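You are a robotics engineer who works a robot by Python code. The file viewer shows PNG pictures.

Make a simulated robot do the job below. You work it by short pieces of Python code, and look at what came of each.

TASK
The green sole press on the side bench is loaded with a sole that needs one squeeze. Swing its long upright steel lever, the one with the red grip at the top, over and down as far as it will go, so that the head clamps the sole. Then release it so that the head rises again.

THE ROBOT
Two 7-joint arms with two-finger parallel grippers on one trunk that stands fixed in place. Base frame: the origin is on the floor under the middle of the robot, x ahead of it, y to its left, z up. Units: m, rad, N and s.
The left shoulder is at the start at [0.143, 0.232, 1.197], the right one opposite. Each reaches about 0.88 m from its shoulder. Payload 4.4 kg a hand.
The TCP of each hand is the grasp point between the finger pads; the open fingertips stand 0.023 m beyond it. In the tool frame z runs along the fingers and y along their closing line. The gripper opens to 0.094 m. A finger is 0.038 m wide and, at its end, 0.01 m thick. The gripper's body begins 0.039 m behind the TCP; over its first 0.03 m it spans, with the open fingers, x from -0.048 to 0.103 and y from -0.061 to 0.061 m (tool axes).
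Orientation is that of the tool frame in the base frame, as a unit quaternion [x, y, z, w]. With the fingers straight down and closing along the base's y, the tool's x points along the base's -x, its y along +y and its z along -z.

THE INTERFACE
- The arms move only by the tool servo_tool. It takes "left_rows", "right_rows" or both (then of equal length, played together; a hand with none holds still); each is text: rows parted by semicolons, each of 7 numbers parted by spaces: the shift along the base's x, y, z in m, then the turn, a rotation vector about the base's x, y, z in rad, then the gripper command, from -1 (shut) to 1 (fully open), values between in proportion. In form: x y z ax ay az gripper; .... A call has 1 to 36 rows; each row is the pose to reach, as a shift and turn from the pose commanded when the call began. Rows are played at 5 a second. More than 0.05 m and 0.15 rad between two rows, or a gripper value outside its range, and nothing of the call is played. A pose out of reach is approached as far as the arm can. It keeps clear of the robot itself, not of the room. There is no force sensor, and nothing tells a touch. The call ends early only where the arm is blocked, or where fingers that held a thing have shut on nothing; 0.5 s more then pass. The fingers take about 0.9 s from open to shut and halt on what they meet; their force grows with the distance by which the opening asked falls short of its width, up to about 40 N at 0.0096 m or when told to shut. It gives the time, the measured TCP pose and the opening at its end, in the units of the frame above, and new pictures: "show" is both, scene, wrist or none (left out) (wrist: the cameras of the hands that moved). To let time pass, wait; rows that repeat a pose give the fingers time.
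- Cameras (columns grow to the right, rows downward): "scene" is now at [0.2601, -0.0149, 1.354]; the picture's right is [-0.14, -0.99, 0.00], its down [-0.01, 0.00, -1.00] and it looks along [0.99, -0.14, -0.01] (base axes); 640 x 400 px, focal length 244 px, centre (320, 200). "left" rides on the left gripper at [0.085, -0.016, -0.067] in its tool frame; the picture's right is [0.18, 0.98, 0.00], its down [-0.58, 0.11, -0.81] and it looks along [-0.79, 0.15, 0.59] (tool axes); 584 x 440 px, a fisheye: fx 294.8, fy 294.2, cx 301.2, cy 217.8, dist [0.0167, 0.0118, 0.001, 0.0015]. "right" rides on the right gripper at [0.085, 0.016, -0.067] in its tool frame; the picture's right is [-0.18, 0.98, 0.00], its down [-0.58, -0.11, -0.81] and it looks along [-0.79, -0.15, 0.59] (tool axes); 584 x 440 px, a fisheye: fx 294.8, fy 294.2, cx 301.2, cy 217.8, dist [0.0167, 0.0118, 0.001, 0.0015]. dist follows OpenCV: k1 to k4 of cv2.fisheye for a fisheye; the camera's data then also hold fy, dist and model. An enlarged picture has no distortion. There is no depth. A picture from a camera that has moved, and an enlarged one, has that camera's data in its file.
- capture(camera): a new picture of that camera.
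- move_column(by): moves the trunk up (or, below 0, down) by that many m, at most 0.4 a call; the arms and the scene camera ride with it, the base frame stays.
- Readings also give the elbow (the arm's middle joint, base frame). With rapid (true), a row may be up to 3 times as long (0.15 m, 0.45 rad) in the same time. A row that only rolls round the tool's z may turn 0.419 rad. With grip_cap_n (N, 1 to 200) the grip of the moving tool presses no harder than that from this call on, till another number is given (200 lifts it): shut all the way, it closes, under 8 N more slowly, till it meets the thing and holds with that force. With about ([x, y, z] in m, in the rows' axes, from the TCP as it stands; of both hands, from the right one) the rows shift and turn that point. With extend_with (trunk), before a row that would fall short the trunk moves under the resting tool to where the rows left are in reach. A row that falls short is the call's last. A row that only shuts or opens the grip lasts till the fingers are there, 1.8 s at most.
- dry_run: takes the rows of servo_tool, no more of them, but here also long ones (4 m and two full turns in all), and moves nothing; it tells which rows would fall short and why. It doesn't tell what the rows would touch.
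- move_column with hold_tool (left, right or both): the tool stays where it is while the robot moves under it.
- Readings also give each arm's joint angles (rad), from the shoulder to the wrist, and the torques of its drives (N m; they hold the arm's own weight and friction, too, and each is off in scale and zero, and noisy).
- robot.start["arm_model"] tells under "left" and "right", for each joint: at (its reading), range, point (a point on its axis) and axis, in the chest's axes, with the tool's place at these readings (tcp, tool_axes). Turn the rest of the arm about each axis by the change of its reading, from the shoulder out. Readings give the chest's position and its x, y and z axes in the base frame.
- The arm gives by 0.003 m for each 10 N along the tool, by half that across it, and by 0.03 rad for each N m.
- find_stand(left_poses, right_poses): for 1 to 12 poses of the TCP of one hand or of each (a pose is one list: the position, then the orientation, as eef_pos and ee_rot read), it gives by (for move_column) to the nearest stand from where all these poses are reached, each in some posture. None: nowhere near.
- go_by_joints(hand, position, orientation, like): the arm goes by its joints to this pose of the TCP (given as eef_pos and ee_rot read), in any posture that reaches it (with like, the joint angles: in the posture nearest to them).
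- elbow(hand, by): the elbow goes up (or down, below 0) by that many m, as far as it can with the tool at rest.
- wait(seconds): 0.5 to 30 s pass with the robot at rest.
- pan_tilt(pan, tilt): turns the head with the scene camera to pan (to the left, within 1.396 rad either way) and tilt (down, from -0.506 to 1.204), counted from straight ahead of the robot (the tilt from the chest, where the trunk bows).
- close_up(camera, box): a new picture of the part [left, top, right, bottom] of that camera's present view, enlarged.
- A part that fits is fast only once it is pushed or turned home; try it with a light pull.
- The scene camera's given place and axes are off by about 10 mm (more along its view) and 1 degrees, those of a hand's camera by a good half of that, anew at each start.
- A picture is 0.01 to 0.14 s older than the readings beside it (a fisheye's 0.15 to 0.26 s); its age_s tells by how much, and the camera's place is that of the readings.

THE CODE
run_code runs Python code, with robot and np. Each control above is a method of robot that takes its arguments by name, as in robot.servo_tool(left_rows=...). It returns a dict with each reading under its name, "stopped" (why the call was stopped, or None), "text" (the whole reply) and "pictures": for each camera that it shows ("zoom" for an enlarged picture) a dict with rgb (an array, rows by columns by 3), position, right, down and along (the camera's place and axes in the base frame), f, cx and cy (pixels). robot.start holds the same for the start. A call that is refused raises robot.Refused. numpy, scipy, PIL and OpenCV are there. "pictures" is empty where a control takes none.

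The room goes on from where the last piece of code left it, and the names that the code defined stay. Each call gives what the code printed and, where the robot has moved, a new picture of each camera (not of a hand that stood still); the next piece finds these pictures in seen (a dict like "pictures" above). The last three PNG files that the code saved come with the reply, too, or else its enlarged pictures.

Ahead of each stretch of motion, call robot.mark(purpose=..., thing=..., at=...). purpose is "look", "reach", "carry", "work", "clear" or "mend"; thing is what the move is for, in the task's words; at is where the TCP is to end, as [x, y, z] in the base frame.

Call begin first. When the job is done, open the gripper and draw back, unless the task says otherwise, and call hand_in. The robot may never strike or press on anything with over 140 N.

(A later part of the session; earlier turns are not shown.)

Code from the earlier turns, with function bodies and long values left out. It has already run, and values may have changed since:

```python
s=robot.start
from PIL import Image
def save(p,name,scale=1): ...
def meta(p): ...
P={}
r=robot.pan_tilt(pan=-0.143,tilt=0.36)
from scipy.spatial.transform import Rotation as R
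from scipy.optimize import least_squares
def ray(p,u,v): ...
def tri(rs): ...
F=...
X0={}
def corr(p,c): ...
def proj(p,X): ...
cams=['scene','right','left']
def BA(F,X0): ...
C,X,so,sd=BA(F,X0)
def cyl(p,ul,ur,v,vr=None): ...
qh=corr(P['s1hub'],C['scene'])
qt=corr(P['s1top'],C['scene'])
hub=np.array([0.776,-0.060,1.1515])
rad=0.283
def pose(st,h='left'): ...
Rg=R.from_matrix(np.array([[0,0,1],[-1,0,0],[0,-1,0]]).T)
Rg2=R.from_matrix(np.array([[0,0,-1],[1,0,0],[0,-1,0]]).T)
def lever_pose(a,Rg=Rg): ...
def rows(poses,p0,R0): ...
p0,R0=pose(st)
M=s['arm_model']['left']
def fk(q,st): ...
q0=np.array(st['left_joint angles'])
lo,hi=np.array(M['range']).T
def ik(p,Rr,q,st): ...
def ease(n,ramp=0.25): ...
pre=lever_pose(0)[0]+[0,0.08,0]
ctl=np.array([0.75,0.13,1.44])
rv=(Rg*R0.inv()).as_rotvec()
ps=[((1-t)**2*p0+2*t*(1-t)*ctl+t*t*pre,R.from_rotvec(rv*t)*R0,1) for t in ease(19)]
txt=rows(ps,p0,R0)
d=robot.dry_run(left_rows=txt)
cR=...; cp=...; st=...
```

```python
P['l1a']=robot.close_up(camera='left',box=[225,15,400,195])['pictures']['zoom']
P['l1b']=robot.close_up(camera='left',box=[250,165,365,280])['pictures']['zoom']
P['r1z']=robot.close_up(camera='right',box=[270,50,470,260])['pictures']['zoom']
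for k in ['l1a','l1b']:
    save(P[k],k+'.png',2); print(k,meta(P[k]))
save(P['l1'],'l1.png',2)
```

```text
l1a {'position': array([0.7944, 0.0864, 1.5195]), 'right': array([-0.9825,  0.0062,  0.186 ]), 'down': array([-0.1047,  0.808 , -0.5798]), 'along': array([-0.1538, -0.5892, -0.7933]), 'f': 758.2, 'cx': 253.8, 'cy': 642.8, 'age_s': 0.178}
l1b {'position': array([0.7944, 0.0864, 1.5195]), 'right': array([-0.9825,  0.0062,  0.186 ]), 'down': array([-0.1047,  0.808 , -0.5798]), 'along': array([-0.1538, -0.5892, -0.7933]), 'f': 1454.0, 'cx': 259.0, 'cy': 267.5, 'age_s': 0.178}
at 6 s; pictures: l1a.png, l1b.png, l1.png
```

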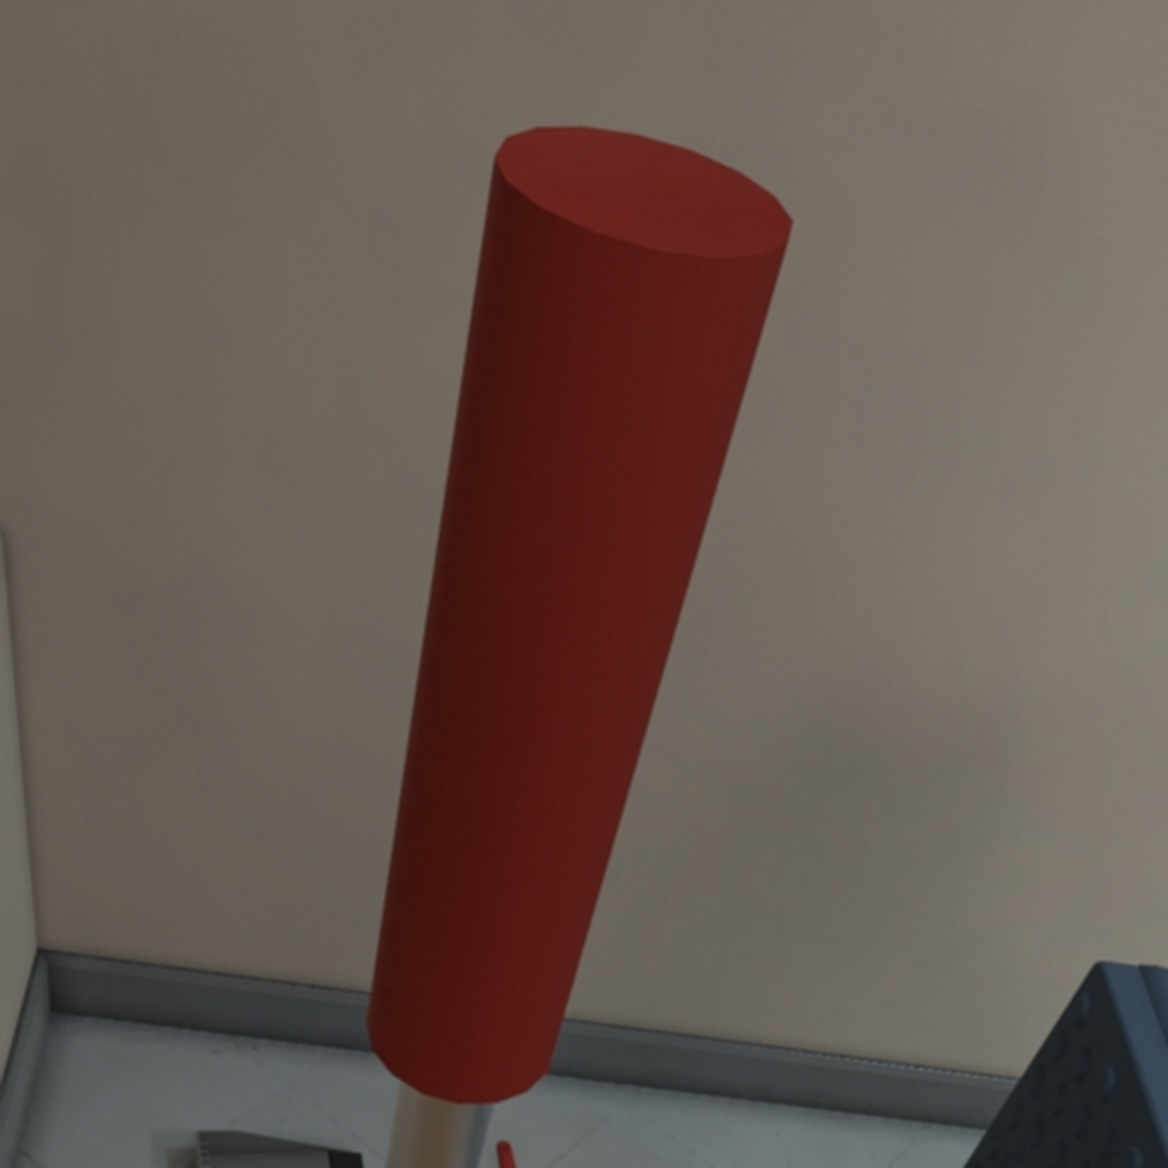

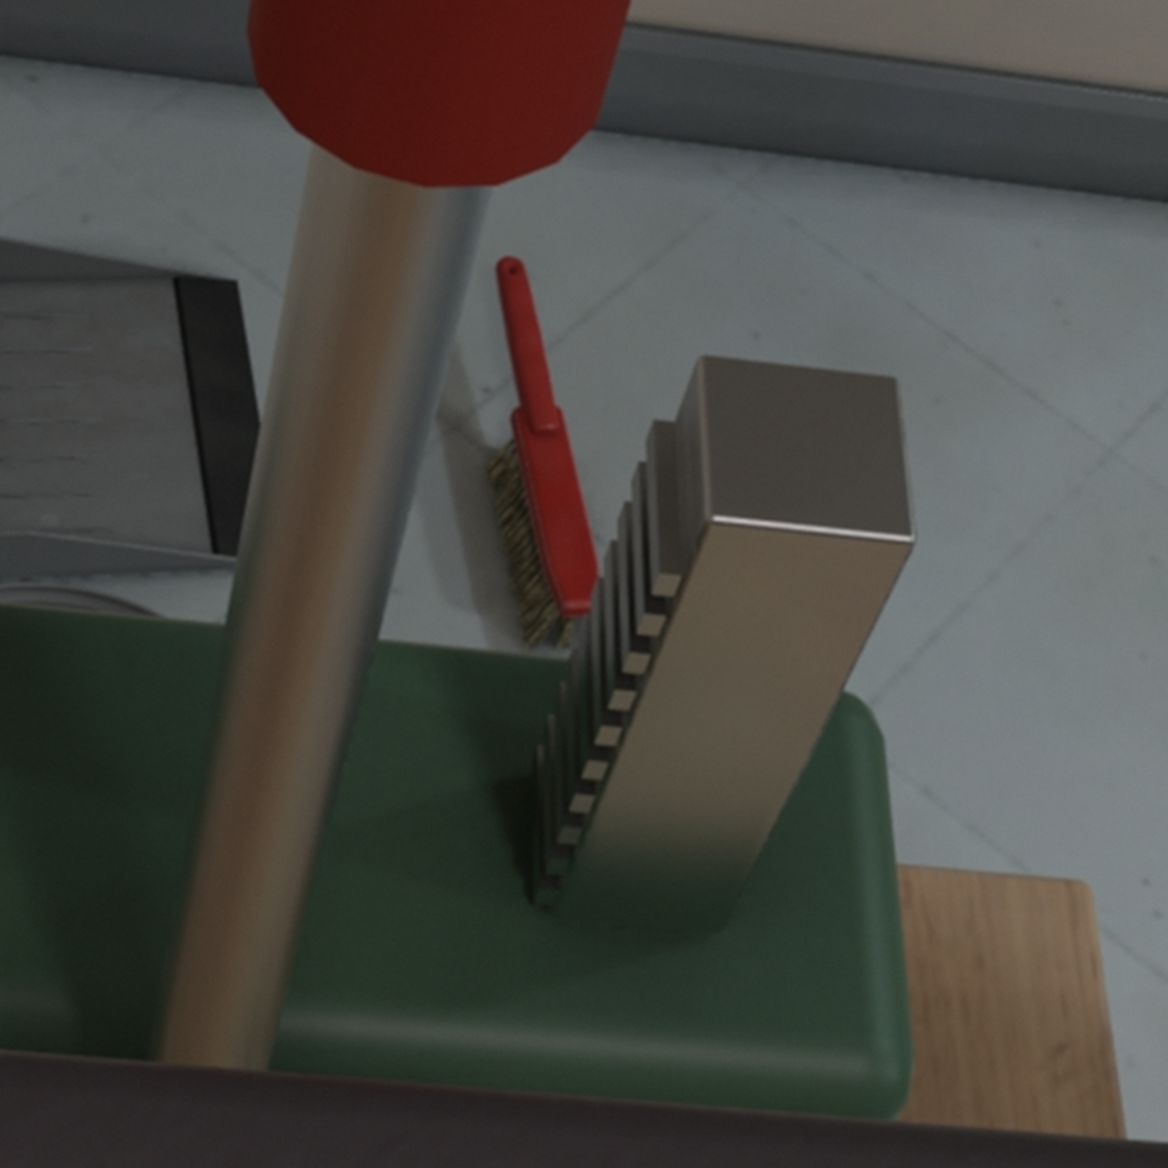

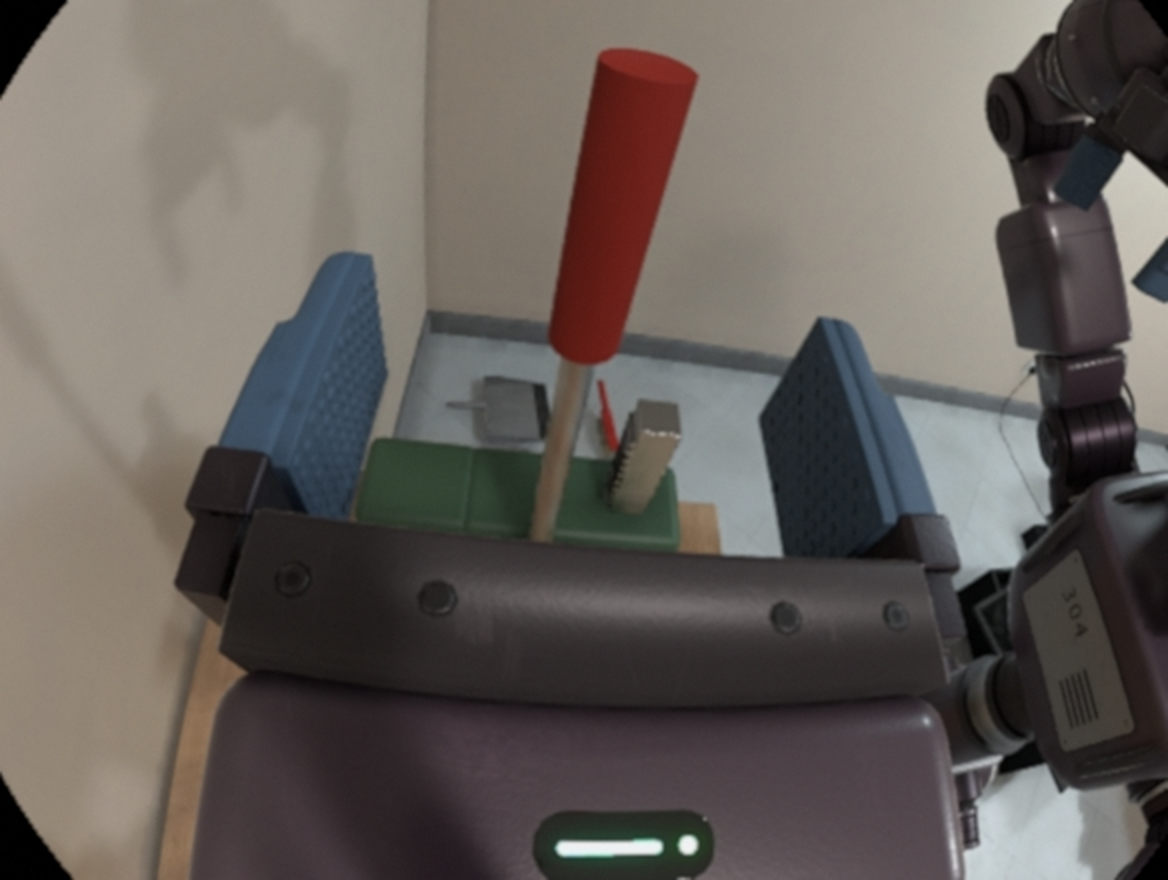

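```python
F['gtop']={'l1a':(643,191),'s1top':(624.5,99)}
F['gbot']={'l1b':(430,52),'s1top':(642,716)}
F['ramL']['l1b']=(914,541);F['ramR']['l1b']=(897,378)
X0.update(X);X0['gtop']=np.array([.776,-.06,1.484]);X0['gbot']=np.array([.776,-.06,1.384])
C,X,so,sd=BA(F,X0)
print(so.cost,C)
for n in X: print(n,X[n],sd[1][n])
def onplane(p,u,v,ax,val):
    o,d=ray(p,u,v);return o+d*(val-o[ax])/d[ax]
ql=corr(P['l1b'],C['left'])
print(onplane(ql,216/2,1055/2,1,X['gbot'][1]),onplane(ql,395/2,200/2,1,X['gbot'][1]))
qh=corr(P['s1hub'],C['scene'])
print('hub',onplane(qh,447/2,414/2,0,X['gbot'][0]),onplane(qh,517/2,310/2,0,X['gbot'][0]))
for n in('gtop','gbot'): print('raw',tri([ray(P[k],u/2,v/2) for k,(u,v) in F[n].items()]))
# finger-tip check of the camera mount
pm,Rm=pose(st)
for sy in(-1,1):
  for sx in (1,-1):
    W=pm+Rm.apply([sx*0.019,sy*0.047,0.023]);print(sy,sx,proj(P['l1'],W)*2,proj(corr(P['l1'],C['left']),W)*2)
```

```text
17.38141623760922 {'scene': array([ 0.0028,  0.0014, -0.0132, -0.0027,  0.0114,  0.0095]), 'right': array([-0.0009, -0.0055, -0.0079,  0.0066,  0.006 ,  0.0054]), 'left': array([ 0.0006,  0.0008, -0.0087,  0.007 ,  0.0008,  0.0064])}
hole1 [ 0.569  -0.1815  0.8764] [0.0024 0.0026 0.0043]
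hole2 [ 0.5689 -0.0606  0.8763] [0.0023 0.0023 0.0043]
hole3 [0.5687 0.0604 0.8764] [0.0022 0.0022 0.0043]
spot [ 0.5795 -0.1587  0.8762] [0.0024 0.0026 0.0043]
spot2 [1.055  0.0752 0.8763] [0.0061 0.0036 0.0043]
spot3 [ 1.0764 -0.2374  0.8763] [0.007  0.004  0.0043]
pFL [0.6523 0.0342 0.9989] [0.0022 0.0021 0.0035]
pFR [ 0.6529 -0.2548  0.999 ] [0.0023 0.0029 0.0034]
pBL [0.7743 0.0352 0.9991] [0.0031 0.0025 0.0035]
pBR [ 0.7755 -0.255   0.999 ] [0.0032 0.0031 0.0035]
mFL [0.6444 0.0398 0.8992] [0.0026 0.0023 0.0042]
mFR [ 0.6447 -0.2602  0.8994] [0.0029 0.0031 0.0042]
ramL [ 0.7021 -0.0989  1.279 ] [0.0014 0.0023 0.0022]
ramR [ 0.7019 -0.1221  1.2791] [0.0014 0.0024 0.0021]
lTL [ 0.6736 -0.0825  1.1637] [0.0018 0.0022 0.0025]
lTR [ 0.674  -0.1389  1.1637] [0.0018 0.0023 0.0025]
lBR [ 0.6734 -0.1387  1.1337] [0.0019 0.0024 0.0026]
lBL [ 0.6735 -0.0826  1.1337] [0.002  0.0022 0.0027]
hubface [ 0.7732 -0.0463  1.1483] [0.003  0.0022 0.0028]
gtop [ 0.7729 -0.0607  1.4806] [0.0019 0.002  0.0022]
gbot [ 0.7724 -0.0607  1.3797] [0.0017 0.002  0.0022]
[ 0.7715 -0.0607  1.2175] [ 0.7726 -0.0607  1.364 ]
hub [ 0.7724 -0.0463  1.1485] [ 0.7724 -0.0601  1.1682]
raw (array([ 0.7752, -0.0511,  1.4763]), [0.0012, 0.0012])
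raw (array([ 0.7739, -0.0535,  1.3787]), [0.0036, 0.0036])
-1 1 [379.247  236.4543] [390.3195 251.7687]
-1 -1 [393.099  370.0268] [401.941  375.8808]
1 1 [842.699  306.3605] [823.8176 313.2685]
1 -1 [773.7055 415.2792] [761.7176 416.3919]
at 6 s; pictures: none, as the robot has not moved
```

```python
hub=np.array([0.7715,-0.0605,1.1485]);rad=0.282
g0=lever_pose(0)[0]
ps=[(cp+(g0-cp)*t,Rg,1-0.7*t) for t in ease(6,0.4)]+[(g0,Rg,-1)]
robot.mark(purpose='reach',thing='red grip of the press lever',at=list(map(float,g0)))
st_pre=st
st=robot.servo_tool(left_rows=rows(ps,cp,cR),show='both');print(st['text'])
cp,cR=g0.copy(),Rg
LOG=[(0,st)]
```

```text
t: 8.3
left_eef_pos: [0.7726, -0.061, 1.4288]
left_ee_rot: [0.501, -0.499, 0.5, 0.499]
left_gripper_width: 0.0257
left_joint angles: [1.948, 0.557, -0.642, 0.881, 2.363, -1.019, 2.281]
left_joint torques: [31.52, 8.79, 8.39, 4.04, 1.09, 0.72, -0.05]
left_elbow: [0.5261, 0.2631, 1.2505]
right_eef_pos: [0.4167, -0.1934, 1.4526]
right_ee_rot: [0.0, 1.0, 0.0, 0.0]
right_gripper_width: 0.0938
right_joint angles: [2.8, 1.36, -1.484, 1.787, -0.639, 2.012, -1.922]
right_joint torques: [12.81, -5.34, 5.13, -6.7, -0.11, 0.09, -0.05]
right_elbow: [0.2956, -0.4704, 1.4432]
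left joints allow a turn about the tool's z of: [5.411, -0.873]
trunk travel left (down, up): [-0.172, 0.216]
chest position: [0.108, 0.0002, 1.1631]
chest axes: [[0.9543, 0.0, -0.2987], [0.0, 1.0, 0.0], [0.2987, 0.0, 0.9543]]
head pan, tilt: [-0.143, 0.358]
at 8 s; pictures: scene, left
```

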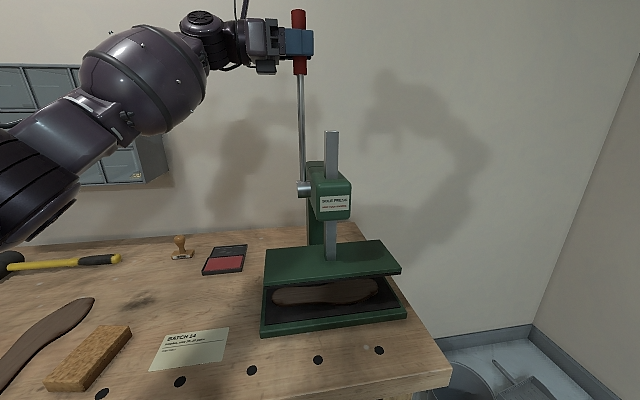

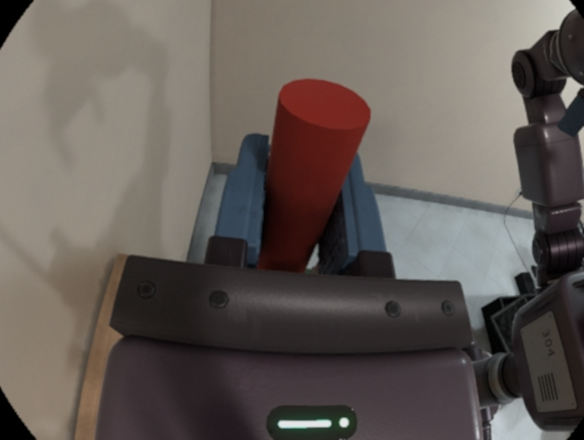

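```python
ang=0.0
def report(st,a):
    p,Rm=pose(st);pc,Rc=lever_pose(np.radians(a))
    d=p-hub
    print('cmd',a,'meas angle %.2f'%np.degrees(np.arctan2(-d[0],d[2])),'err tool',Rc.inv().apply(p-pc),'rot err tool',(Rc.inv()*Rm).as_rotvec(),'w',st['left_gripper_width'],'stopped',st['stopped'])
    print(' q',st['left_joint angles'],'tau',st['left_joint torques'],'elbow',st['left_elbow'],'chest',st['chest position'])
def swing(to,n,ramp=0.25,purpose='work'):
    global ang,cp,cR,st
    ps=[(*lever_pose(np.radians(ang+(to-ang)*t)),-1) for t in ease(n,ramp)]
    txt=rows(ps,cp,cR)
    d=robot.dry_run(left_rows=txt)
    if 'every row' not in d['text']: print(d['text']);return
    robot.mark(purpose=purpose,thing='lever of the sole press',at=list(map(float,ps[-1][0])))
    st=robot.servo_tool(left_rows=txt,show='both')
    ang=to;cp,cR=ps[-1][0],ps[-1][1];LOG.append((to,st));report(st,to)
    if st['stopped']: print(st['text'])
swing(50,14)
P['s3z']=robot.close_up(camera='scene',box=[200,210,470,380])['pictures']['zoom'];save(P['s3z'],'s3z.png',2)
P['r3z']=robot.close_up(camera='right',box=[270,50,470,260])['pictures']['zoom'];save(P['r3z'],'r3z.png',2)
```

```text
cmd 50 meas angle 50.35 err tool [-0.0028  0.0017 -0.0005] rot err tool [ 0.0076 -0.0002  0.0086] w 0.0257 stopped None
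 q [1.623, 0.869, -0.7, 1.972, 1.936, -0.473, 2.065] tau [25.95, 5.48, 10.09, 3.22, 0.78, 1.0, 0.6] elbow [0.4913, 0.4024, 1.1662] chest [0.109, -0.0004, 1.1644]
at 12 s; pictures: scene, left, s3z.png, r3z.png
```

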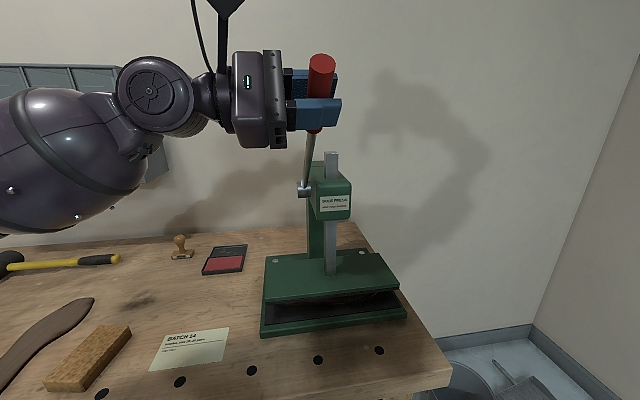

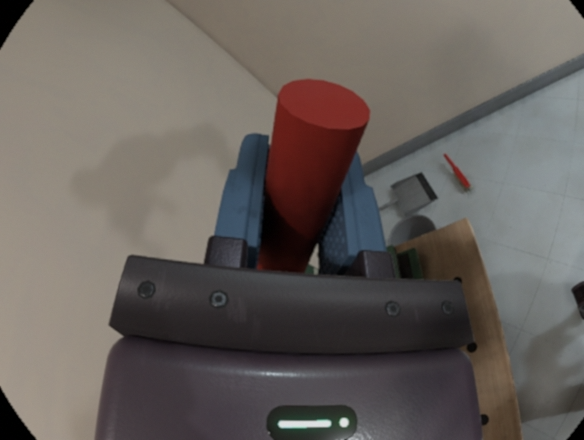

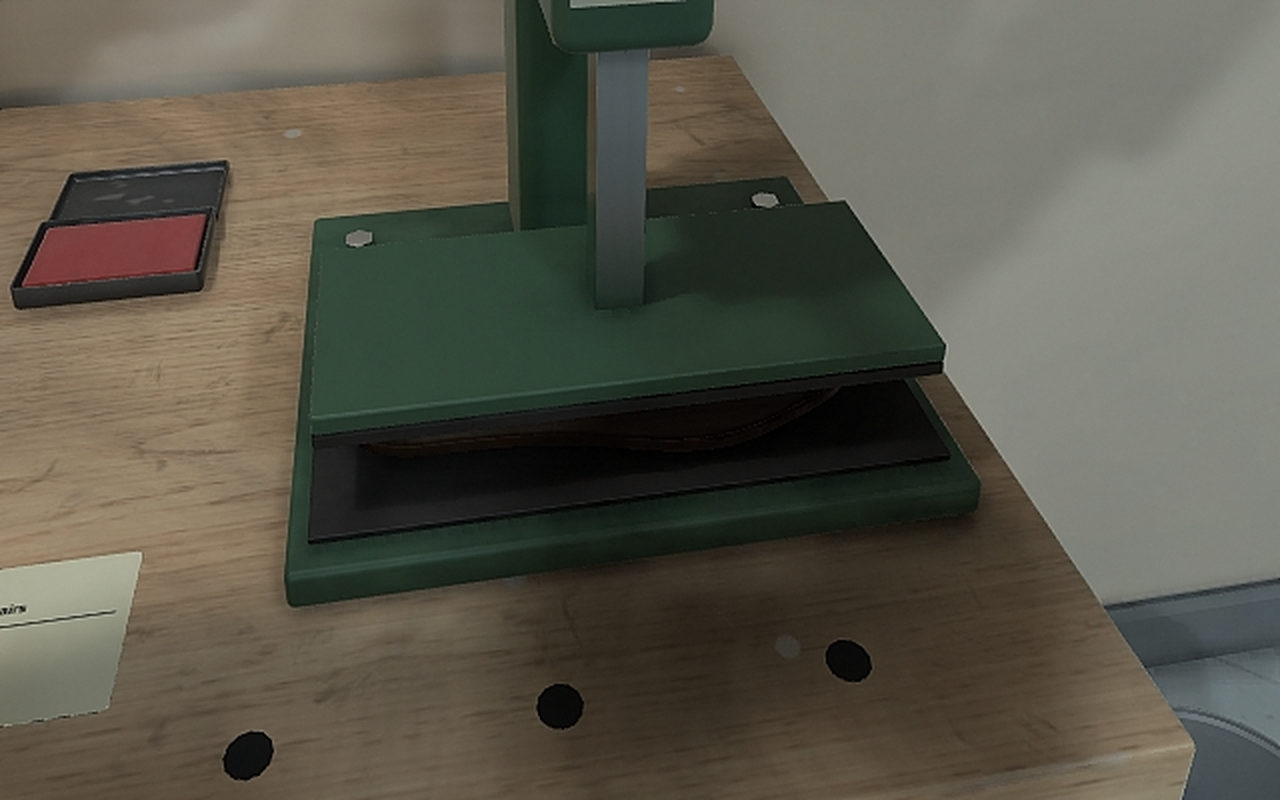

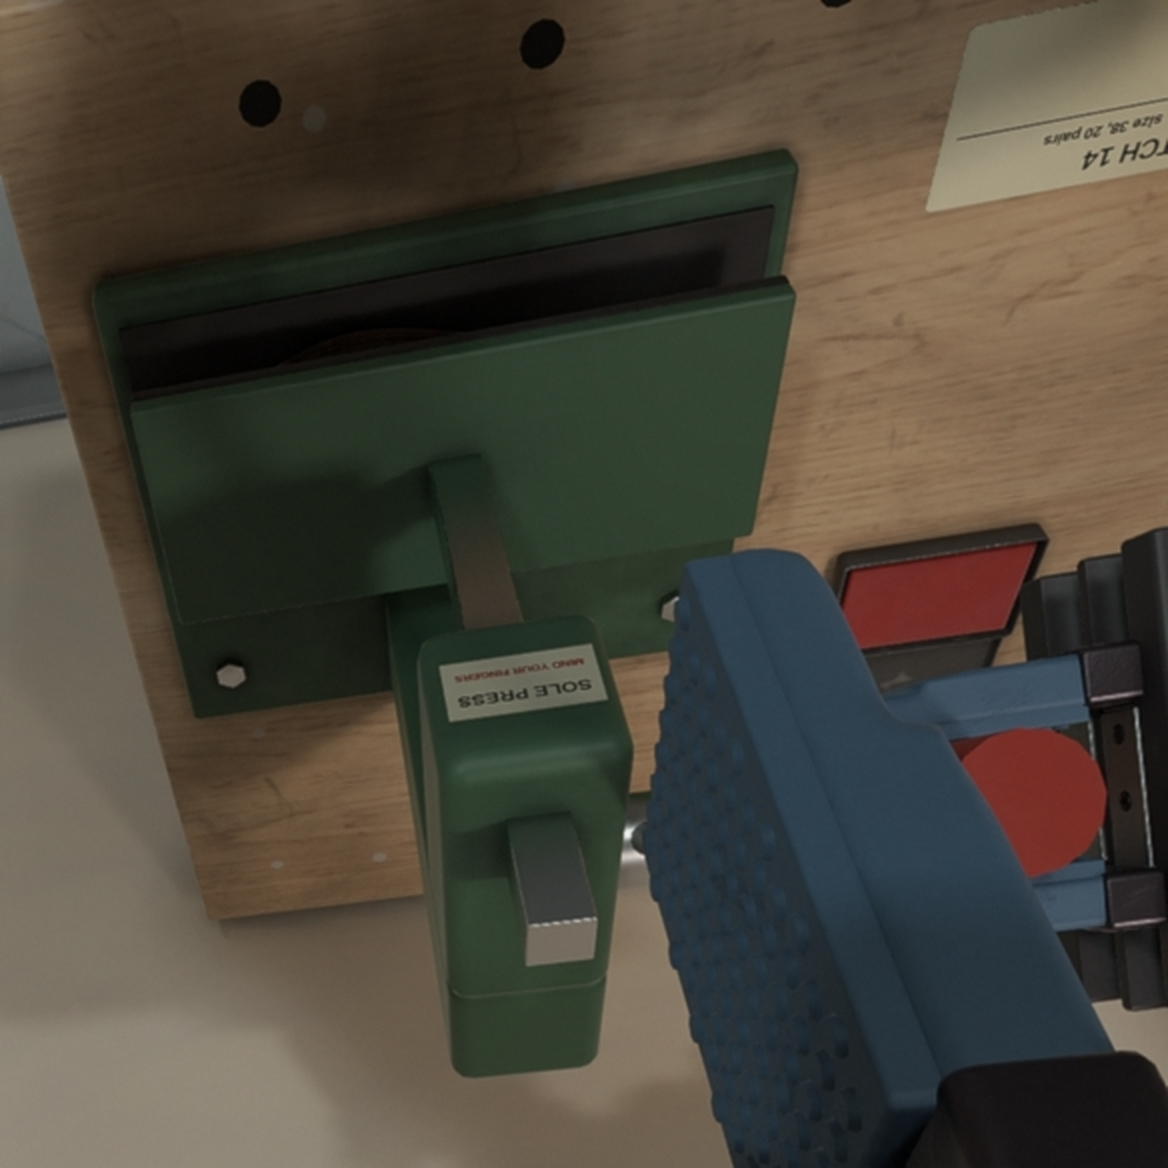

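```python
q3=corr(P['s3z'],C['scene']);q1=corr(P['s1z'],C['scene'])
xf=X['pFR'][0]
for nm,q,uv in(('top0',q1,(953,274)),('bot0',q1,(950,302)),('top',q3,(945,345)),('bot',q3,(942,372)),('botL',q3,(313,448)),('botL0',q1,(305,374))):
    print(nm,onplane(q,uv[0]/2,uv[1]/2,0,xf))
qr=corr(P['r3z'],C['right'])
print('ram',onplane(qr,596/2,919/2,0,X['ramL'][0]))
P['s3s']=robot.close_up(camera='scene',box=[300,265,407,332])['pictures']['zoom']
im=(np.clip((P['s3s']['rgb']/255.)**0.5*1.3,0,1)*255).astype(np.uint8)
Image.fromarray(im).resize((1280,800),Image.LANCZOS).save('s3s.png')
def jac(st):
    p,Rm,pts,axs=fk(np.array(st['left_joint angles']),st)
    return np.array([np.concatenate([np.cross(a,p-c),a]) for a,c in zip(axs,pts)])
print(jac(st))
```

```text
top0 [ 0.6529 -0.2551  0.9987]
bot0 [ 0.6529 -0.2555  0.9832]
top [ 0.6529 -0.2551  0.9589]
bot [ 0.6529 -0.2555  0.9433]
botL [0.6529 0.035  0.9428]
botL0 [0.6529 0.0351 0.9827]
ram [ 0.7021 -0.0994  1.2376]
[[-0.2271 -0.1061  0.4308 -0.0883 -0.9554 -0.2819]
 [ 0.2309  0.336   0.0484  0.2351 -0.2951  0.926 ]
 [-0.06    0.1575  0.4596 -0.8629 -0.5018  0.0593]
 [-0.4781 -0.0875 -0.0604  0.1905 -0.4318 -0.8816]
 [-0.0725 -0.0003  0.0144 -0.0938  0.8859 -0.4542]
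 [ 0.0316  0.0014  0.1588 -0.9807 -0.0038  0.1951]
 [-0.     -0.     -0.     -0.0055  0.9999 -0.0084]]
at 12 s; pictures: s3s.png
```

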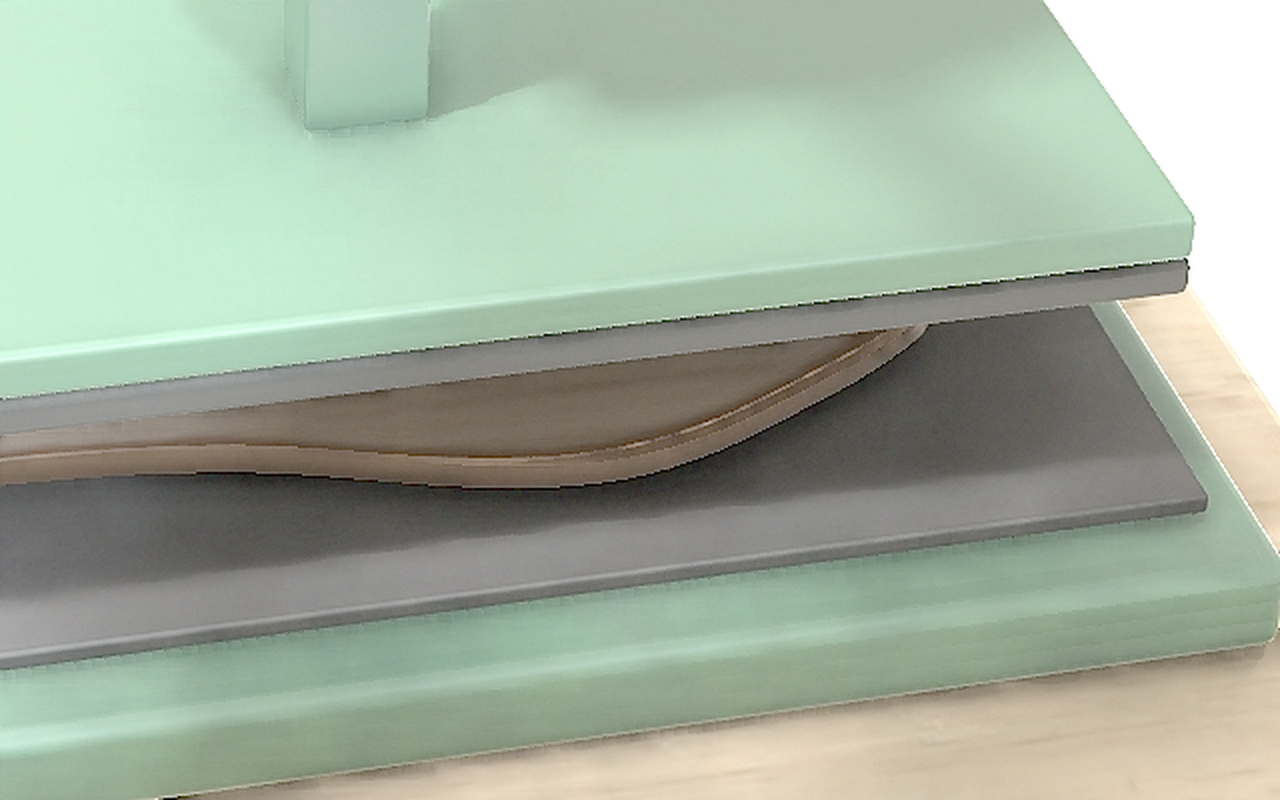

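```python
hub=np.array([0.773,-0.0605,1.1485]);rad=0.2808
swing(88,12,0.35)
def look(tag):
    P['s'+tag]=robot.close_up(camera='scene',box=[300,265,407,332])['pictures']['zoom']
    im=(np.clip((P['s'+tag]['rgb']/255.)**0.6*1.2,0,1)*255).astype(np.uint8)
    Image.fromarray(im).resize((1280,800),Image.LANCZOS).save('s'+tag+'.png')
    P['sh'+tag]=robot.close_up(camera='scene',box=[260,155,367,222])['pictures']['zoom'];save(P['sh'+tag],'sh'+tag+'.png',2)
look('4')
```

```text
cmd 88 meas angle 87.48 err tool [-0.0006 -0.0025 -0.0009] rot err tool [0.0085 0.0001 0.001 ] w 0.0257 stopped None
 q [1.368, 0.915, -0.922, 2.253, 1.477, -0.215, 1.587] tau [17.29, 6.08, 7.23, 3.67, 0.0, 0.03, 0.06] elbow [0.4597, 0.4415, 1.0878] chest [0.108, 0.0004, 1.1636]
at 14 s; pictures: scene, left, s4.png, sh4.png
```

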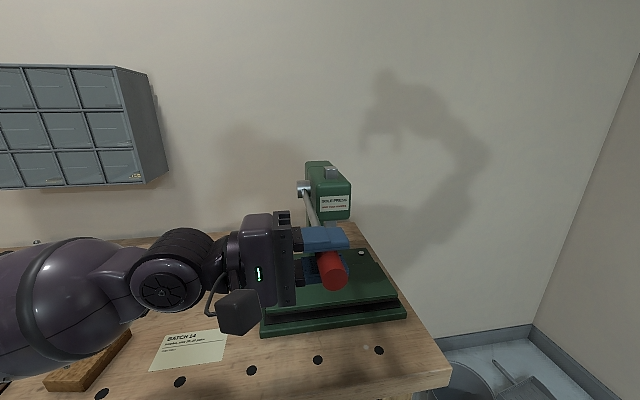

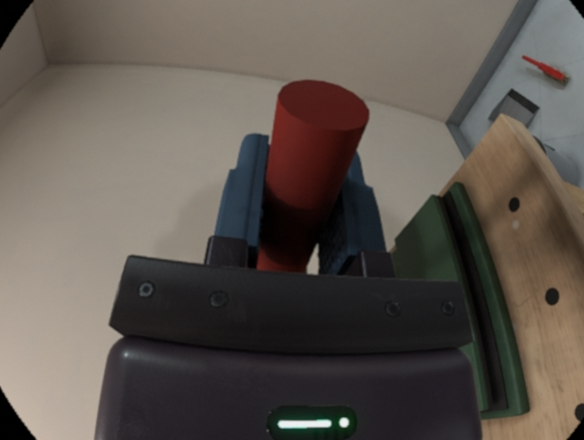

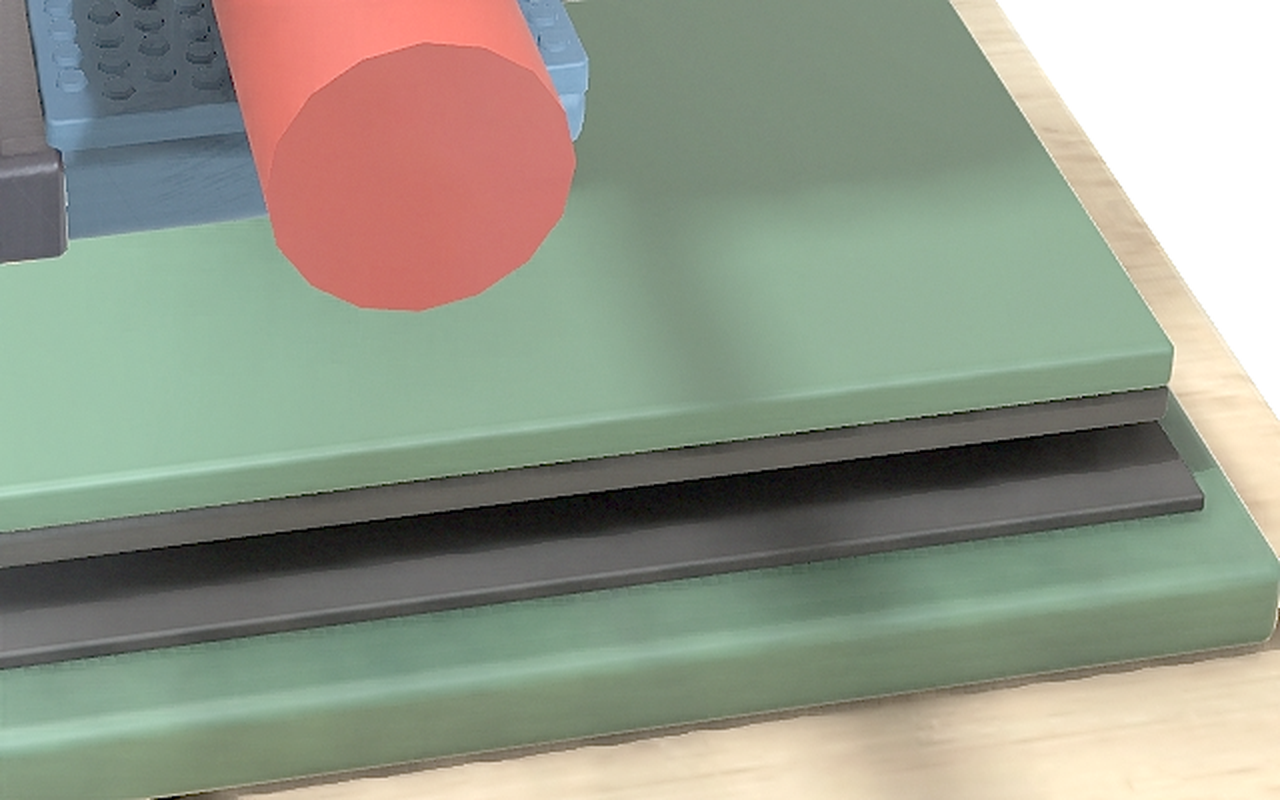

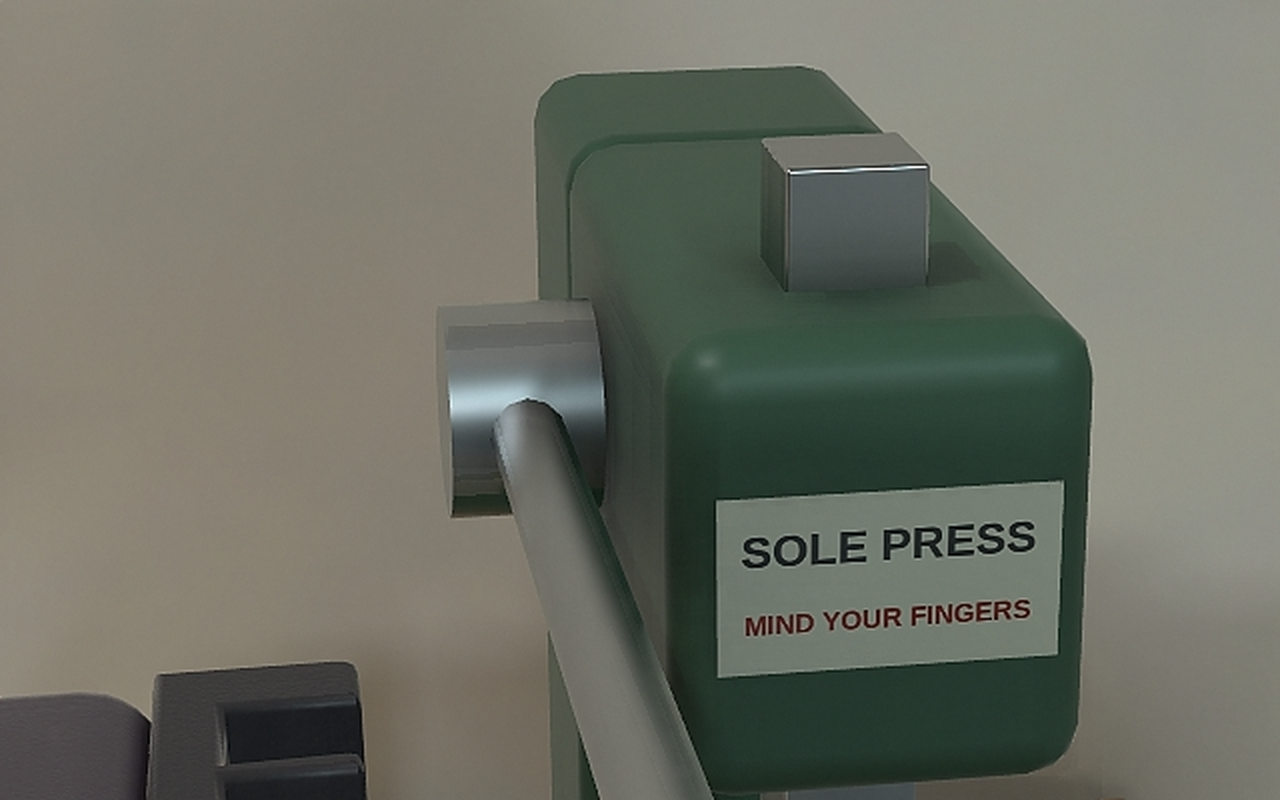

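```python
q4=corr(P['s4'],C['scene'])
print('pad bottom',onplane(q4,1165/2,420/2,0,xf),'mat top',onplane(q4,1203/2,495/2,0,X['mFR'][0]))
print('ram',onplane(corr(P['sh4'],C['scene']),789/2,170/2,0,X['ramL'][0]))
ref=st
def dforce(st,ref):
    J=jac(st);dt=np.array(st['left_joint torques'])-np.array(ref['left_joint torques'])
    print(' dtau',dt,'Jz',J[:,2],'dF',np.linalg.lstsq(J[:,:3],dt,rcond=None)[0])
swing(92,4,0.3);dforce(st,ref);look('5')
```

```text
pad bottom [ 0.6529 -0.2557  0.9117] mat top [ 0.6447 -0.2607  0.9006]
ram [ 0.7021 -0.0991  1.2094]
cmd 92 meas angle 91.55 err tool [-0.0006 -0.0022  0.0002] rot err tool [ 0.0057 -0.0001 -0.0038] w 0.0257 stopped None
 q [1.349, 0.915, -0.958, 2.248, 1.503, -0.187, 1.454] tau [17.32, 6.26, 6.9, 3.4, -0.16, -0.03, 0.14] elbow [0.4566, 0.4395, 1.0802] chest [0.1078, 0.0007, 1.1636]
 dtau [ 0.03  0.18 -0.33 -0.27 -0.16 -0.06  0.08] Jz [ 0.3706 -0.0479  0.4343  0.0835  0.0026  0.1613 -0.0001] dF [ 0.5096 -0.2616 -0.4552]
at 15 s; pictures: scene, left, s5.png, sh5.png
```

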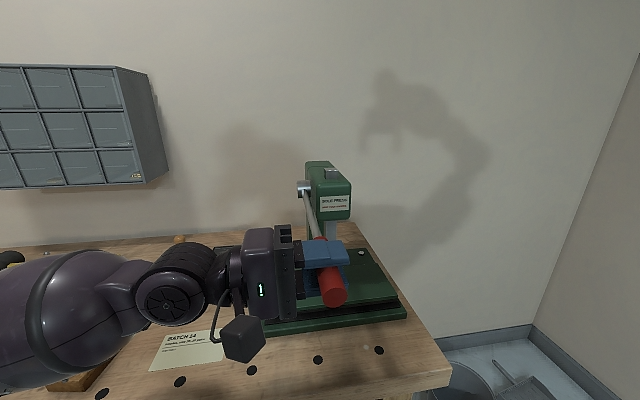

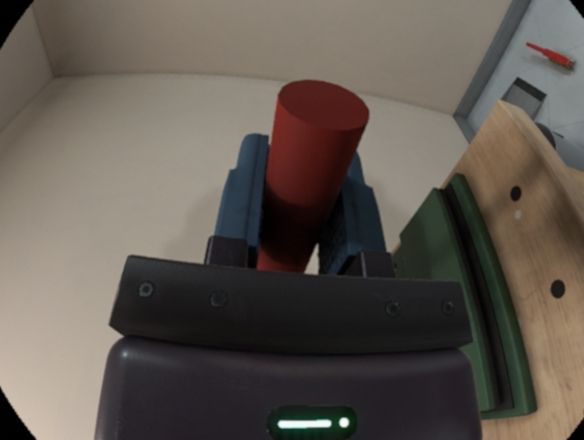

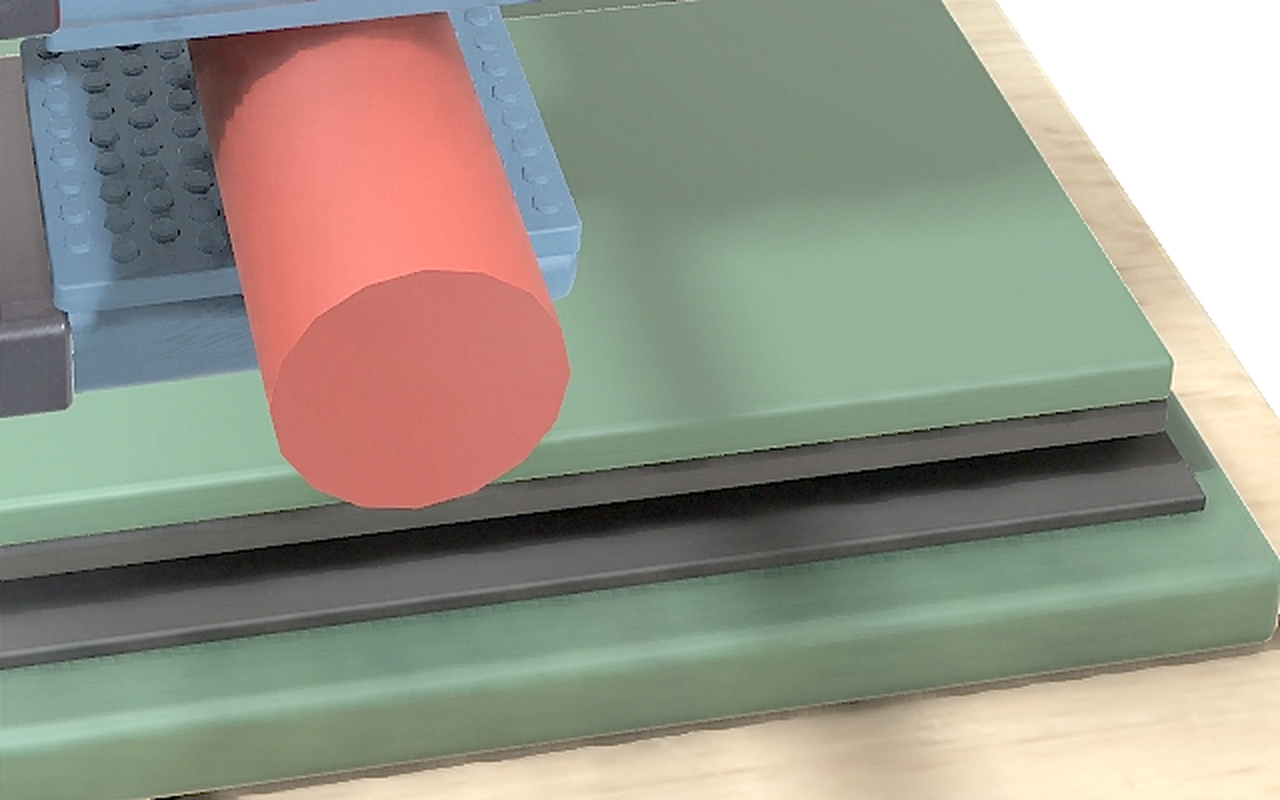

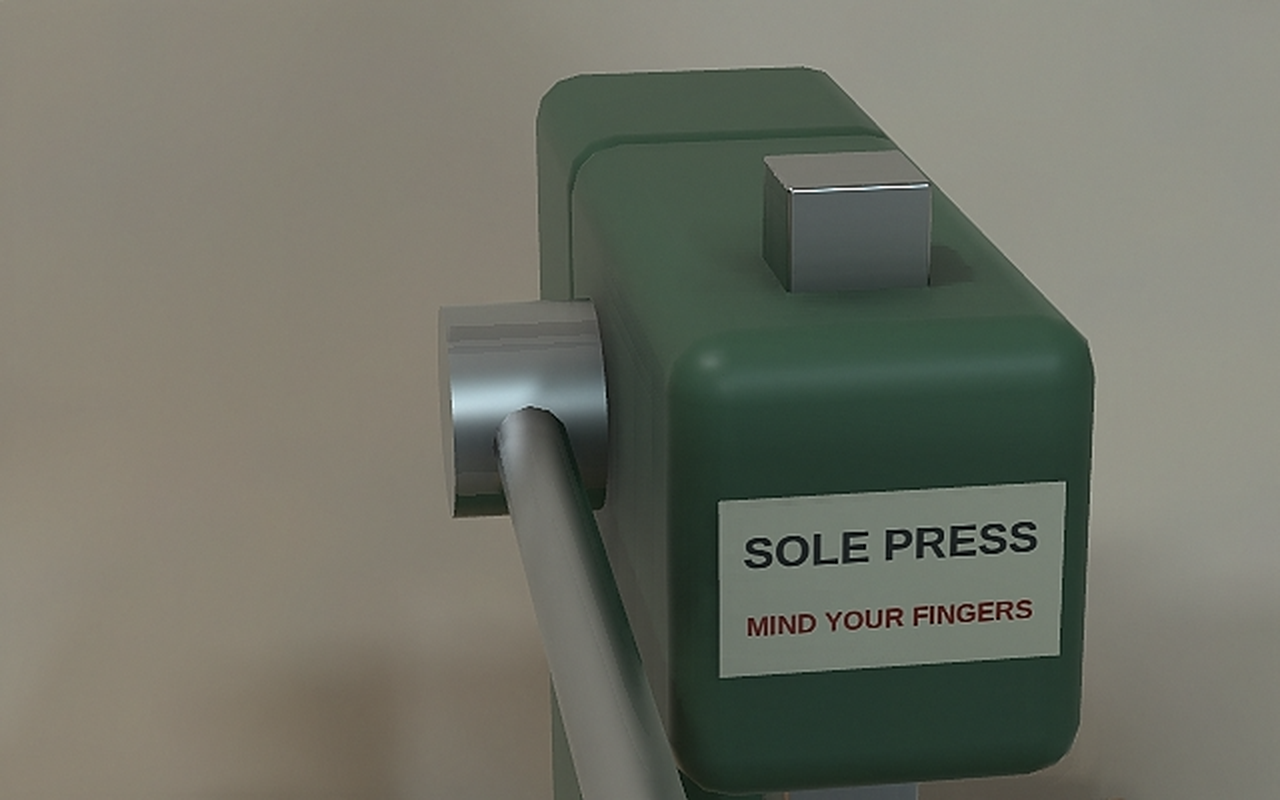

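```python
swing(94.5,3,0.3);dforce(st,ref);look('6')
```

```text
cmd 94.5 meas angle 92.60 err tool [-0.0006 -0.0093  0.0006] rot err tool [ 0.0114  0.001  -0.0262] w 0.0257 stopped None
 q [1.323, 0.902, -0.949, 2.239, 1.536, -0.192, 1.375] tau [9.53, 8.09, -2.16, 1.55, -1.06, -3.5, -0.7] elbow [0.4556, 0.4413, 1.0692] chest [0.1059, 0.0006, 1.1653]
 dtau [-7.76  2.01 -9.39 -2.12 -1.06 -3.53 -0.76] Jz [ 0.3725 -0.054   0.4336  0.0944  0.0044  0.1603 -0.0001] dF [  0.2489   1.95   -21.349 ]
at 16 s; pictures: scene, left, s6.png, sh6.png
```

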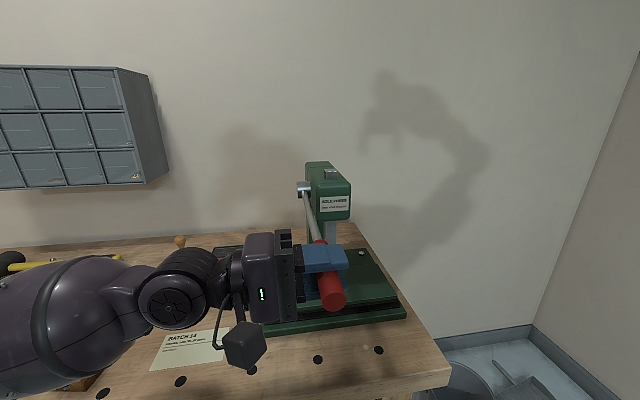

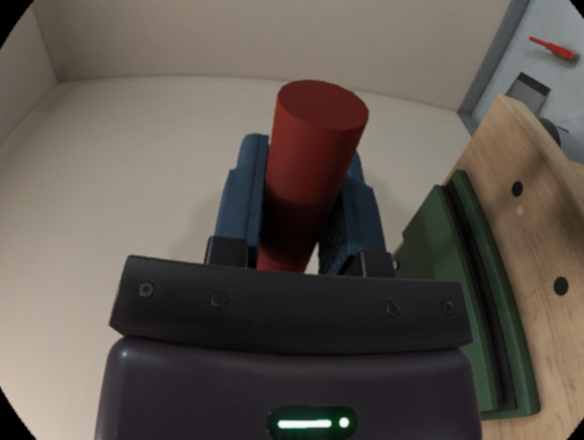

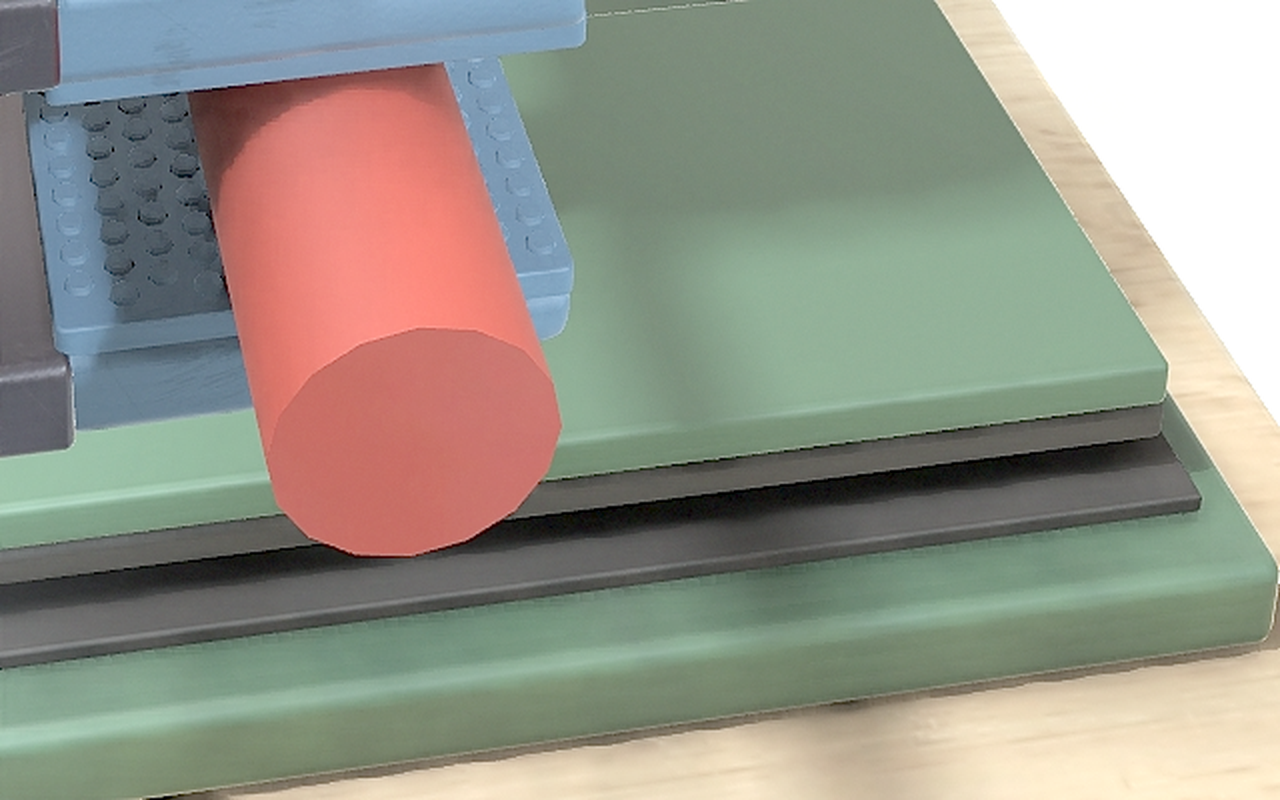

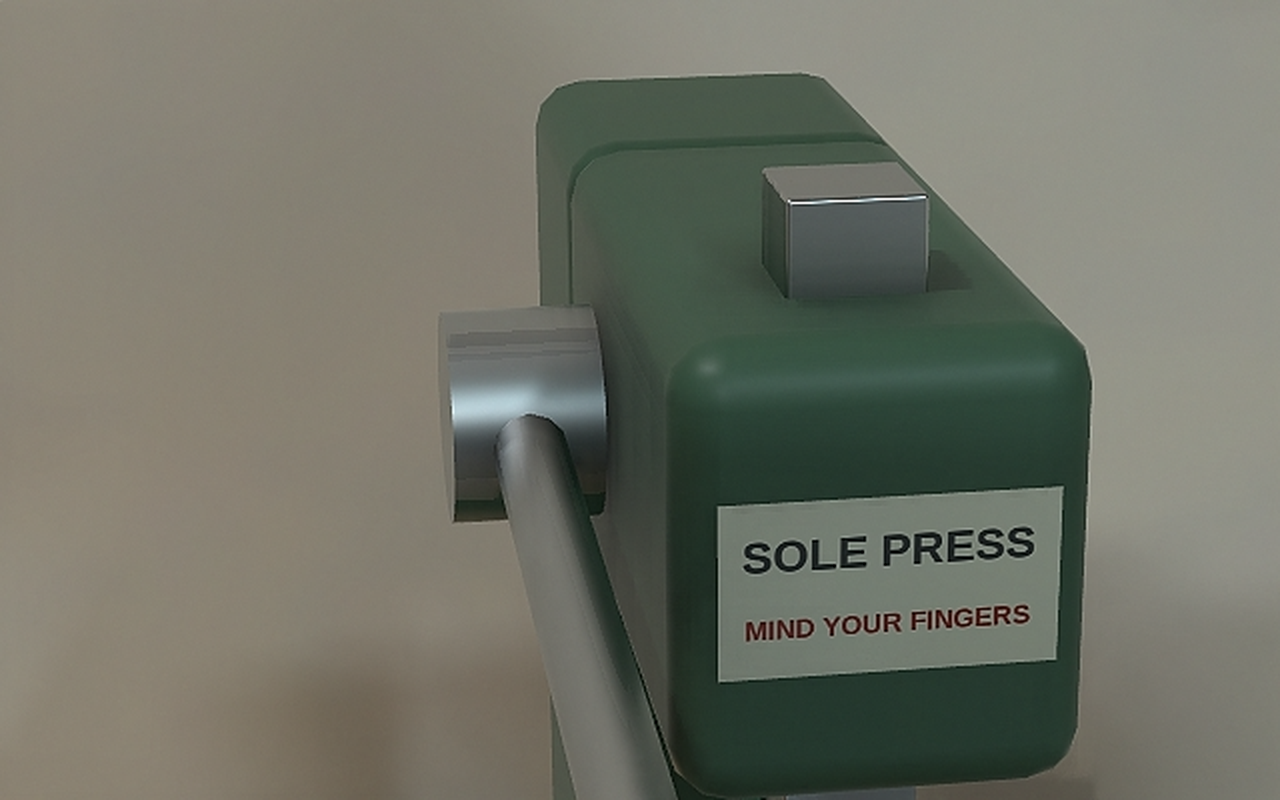

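```python
swing(95.8,3,0.3);dforce(st,ref);look('7')
```

```text
cmd 95.8 meas angle 92.70 err tool [-0.0009 -0.0152  0.0006] rot err tool [ 0.021  -0.0053 -0.0404] w 0.026 stopped None
 q [1.316, 0.901, -0.951, 2.238, 1.548, -0.18, 1.351] tau [4.6, 9.34, -8.6, -0.19, -1.53, -6.02, -1.73] elbow [0.4557, 0.4425, 1.0667] chest [0.1042, 0.0007, 1.1651]
 dtau [-12.69   3.26 -15.83  -3.86  -1.53  -6.05  -1.79] Jz [ 0.3727 -0.0554  0.4332  0.098   0.0047  0.1598 -0.0001] dF [  0.8077   2.0799 -35.7288]
at 17 s; pictures: scene, s7.png, sh7.png
```

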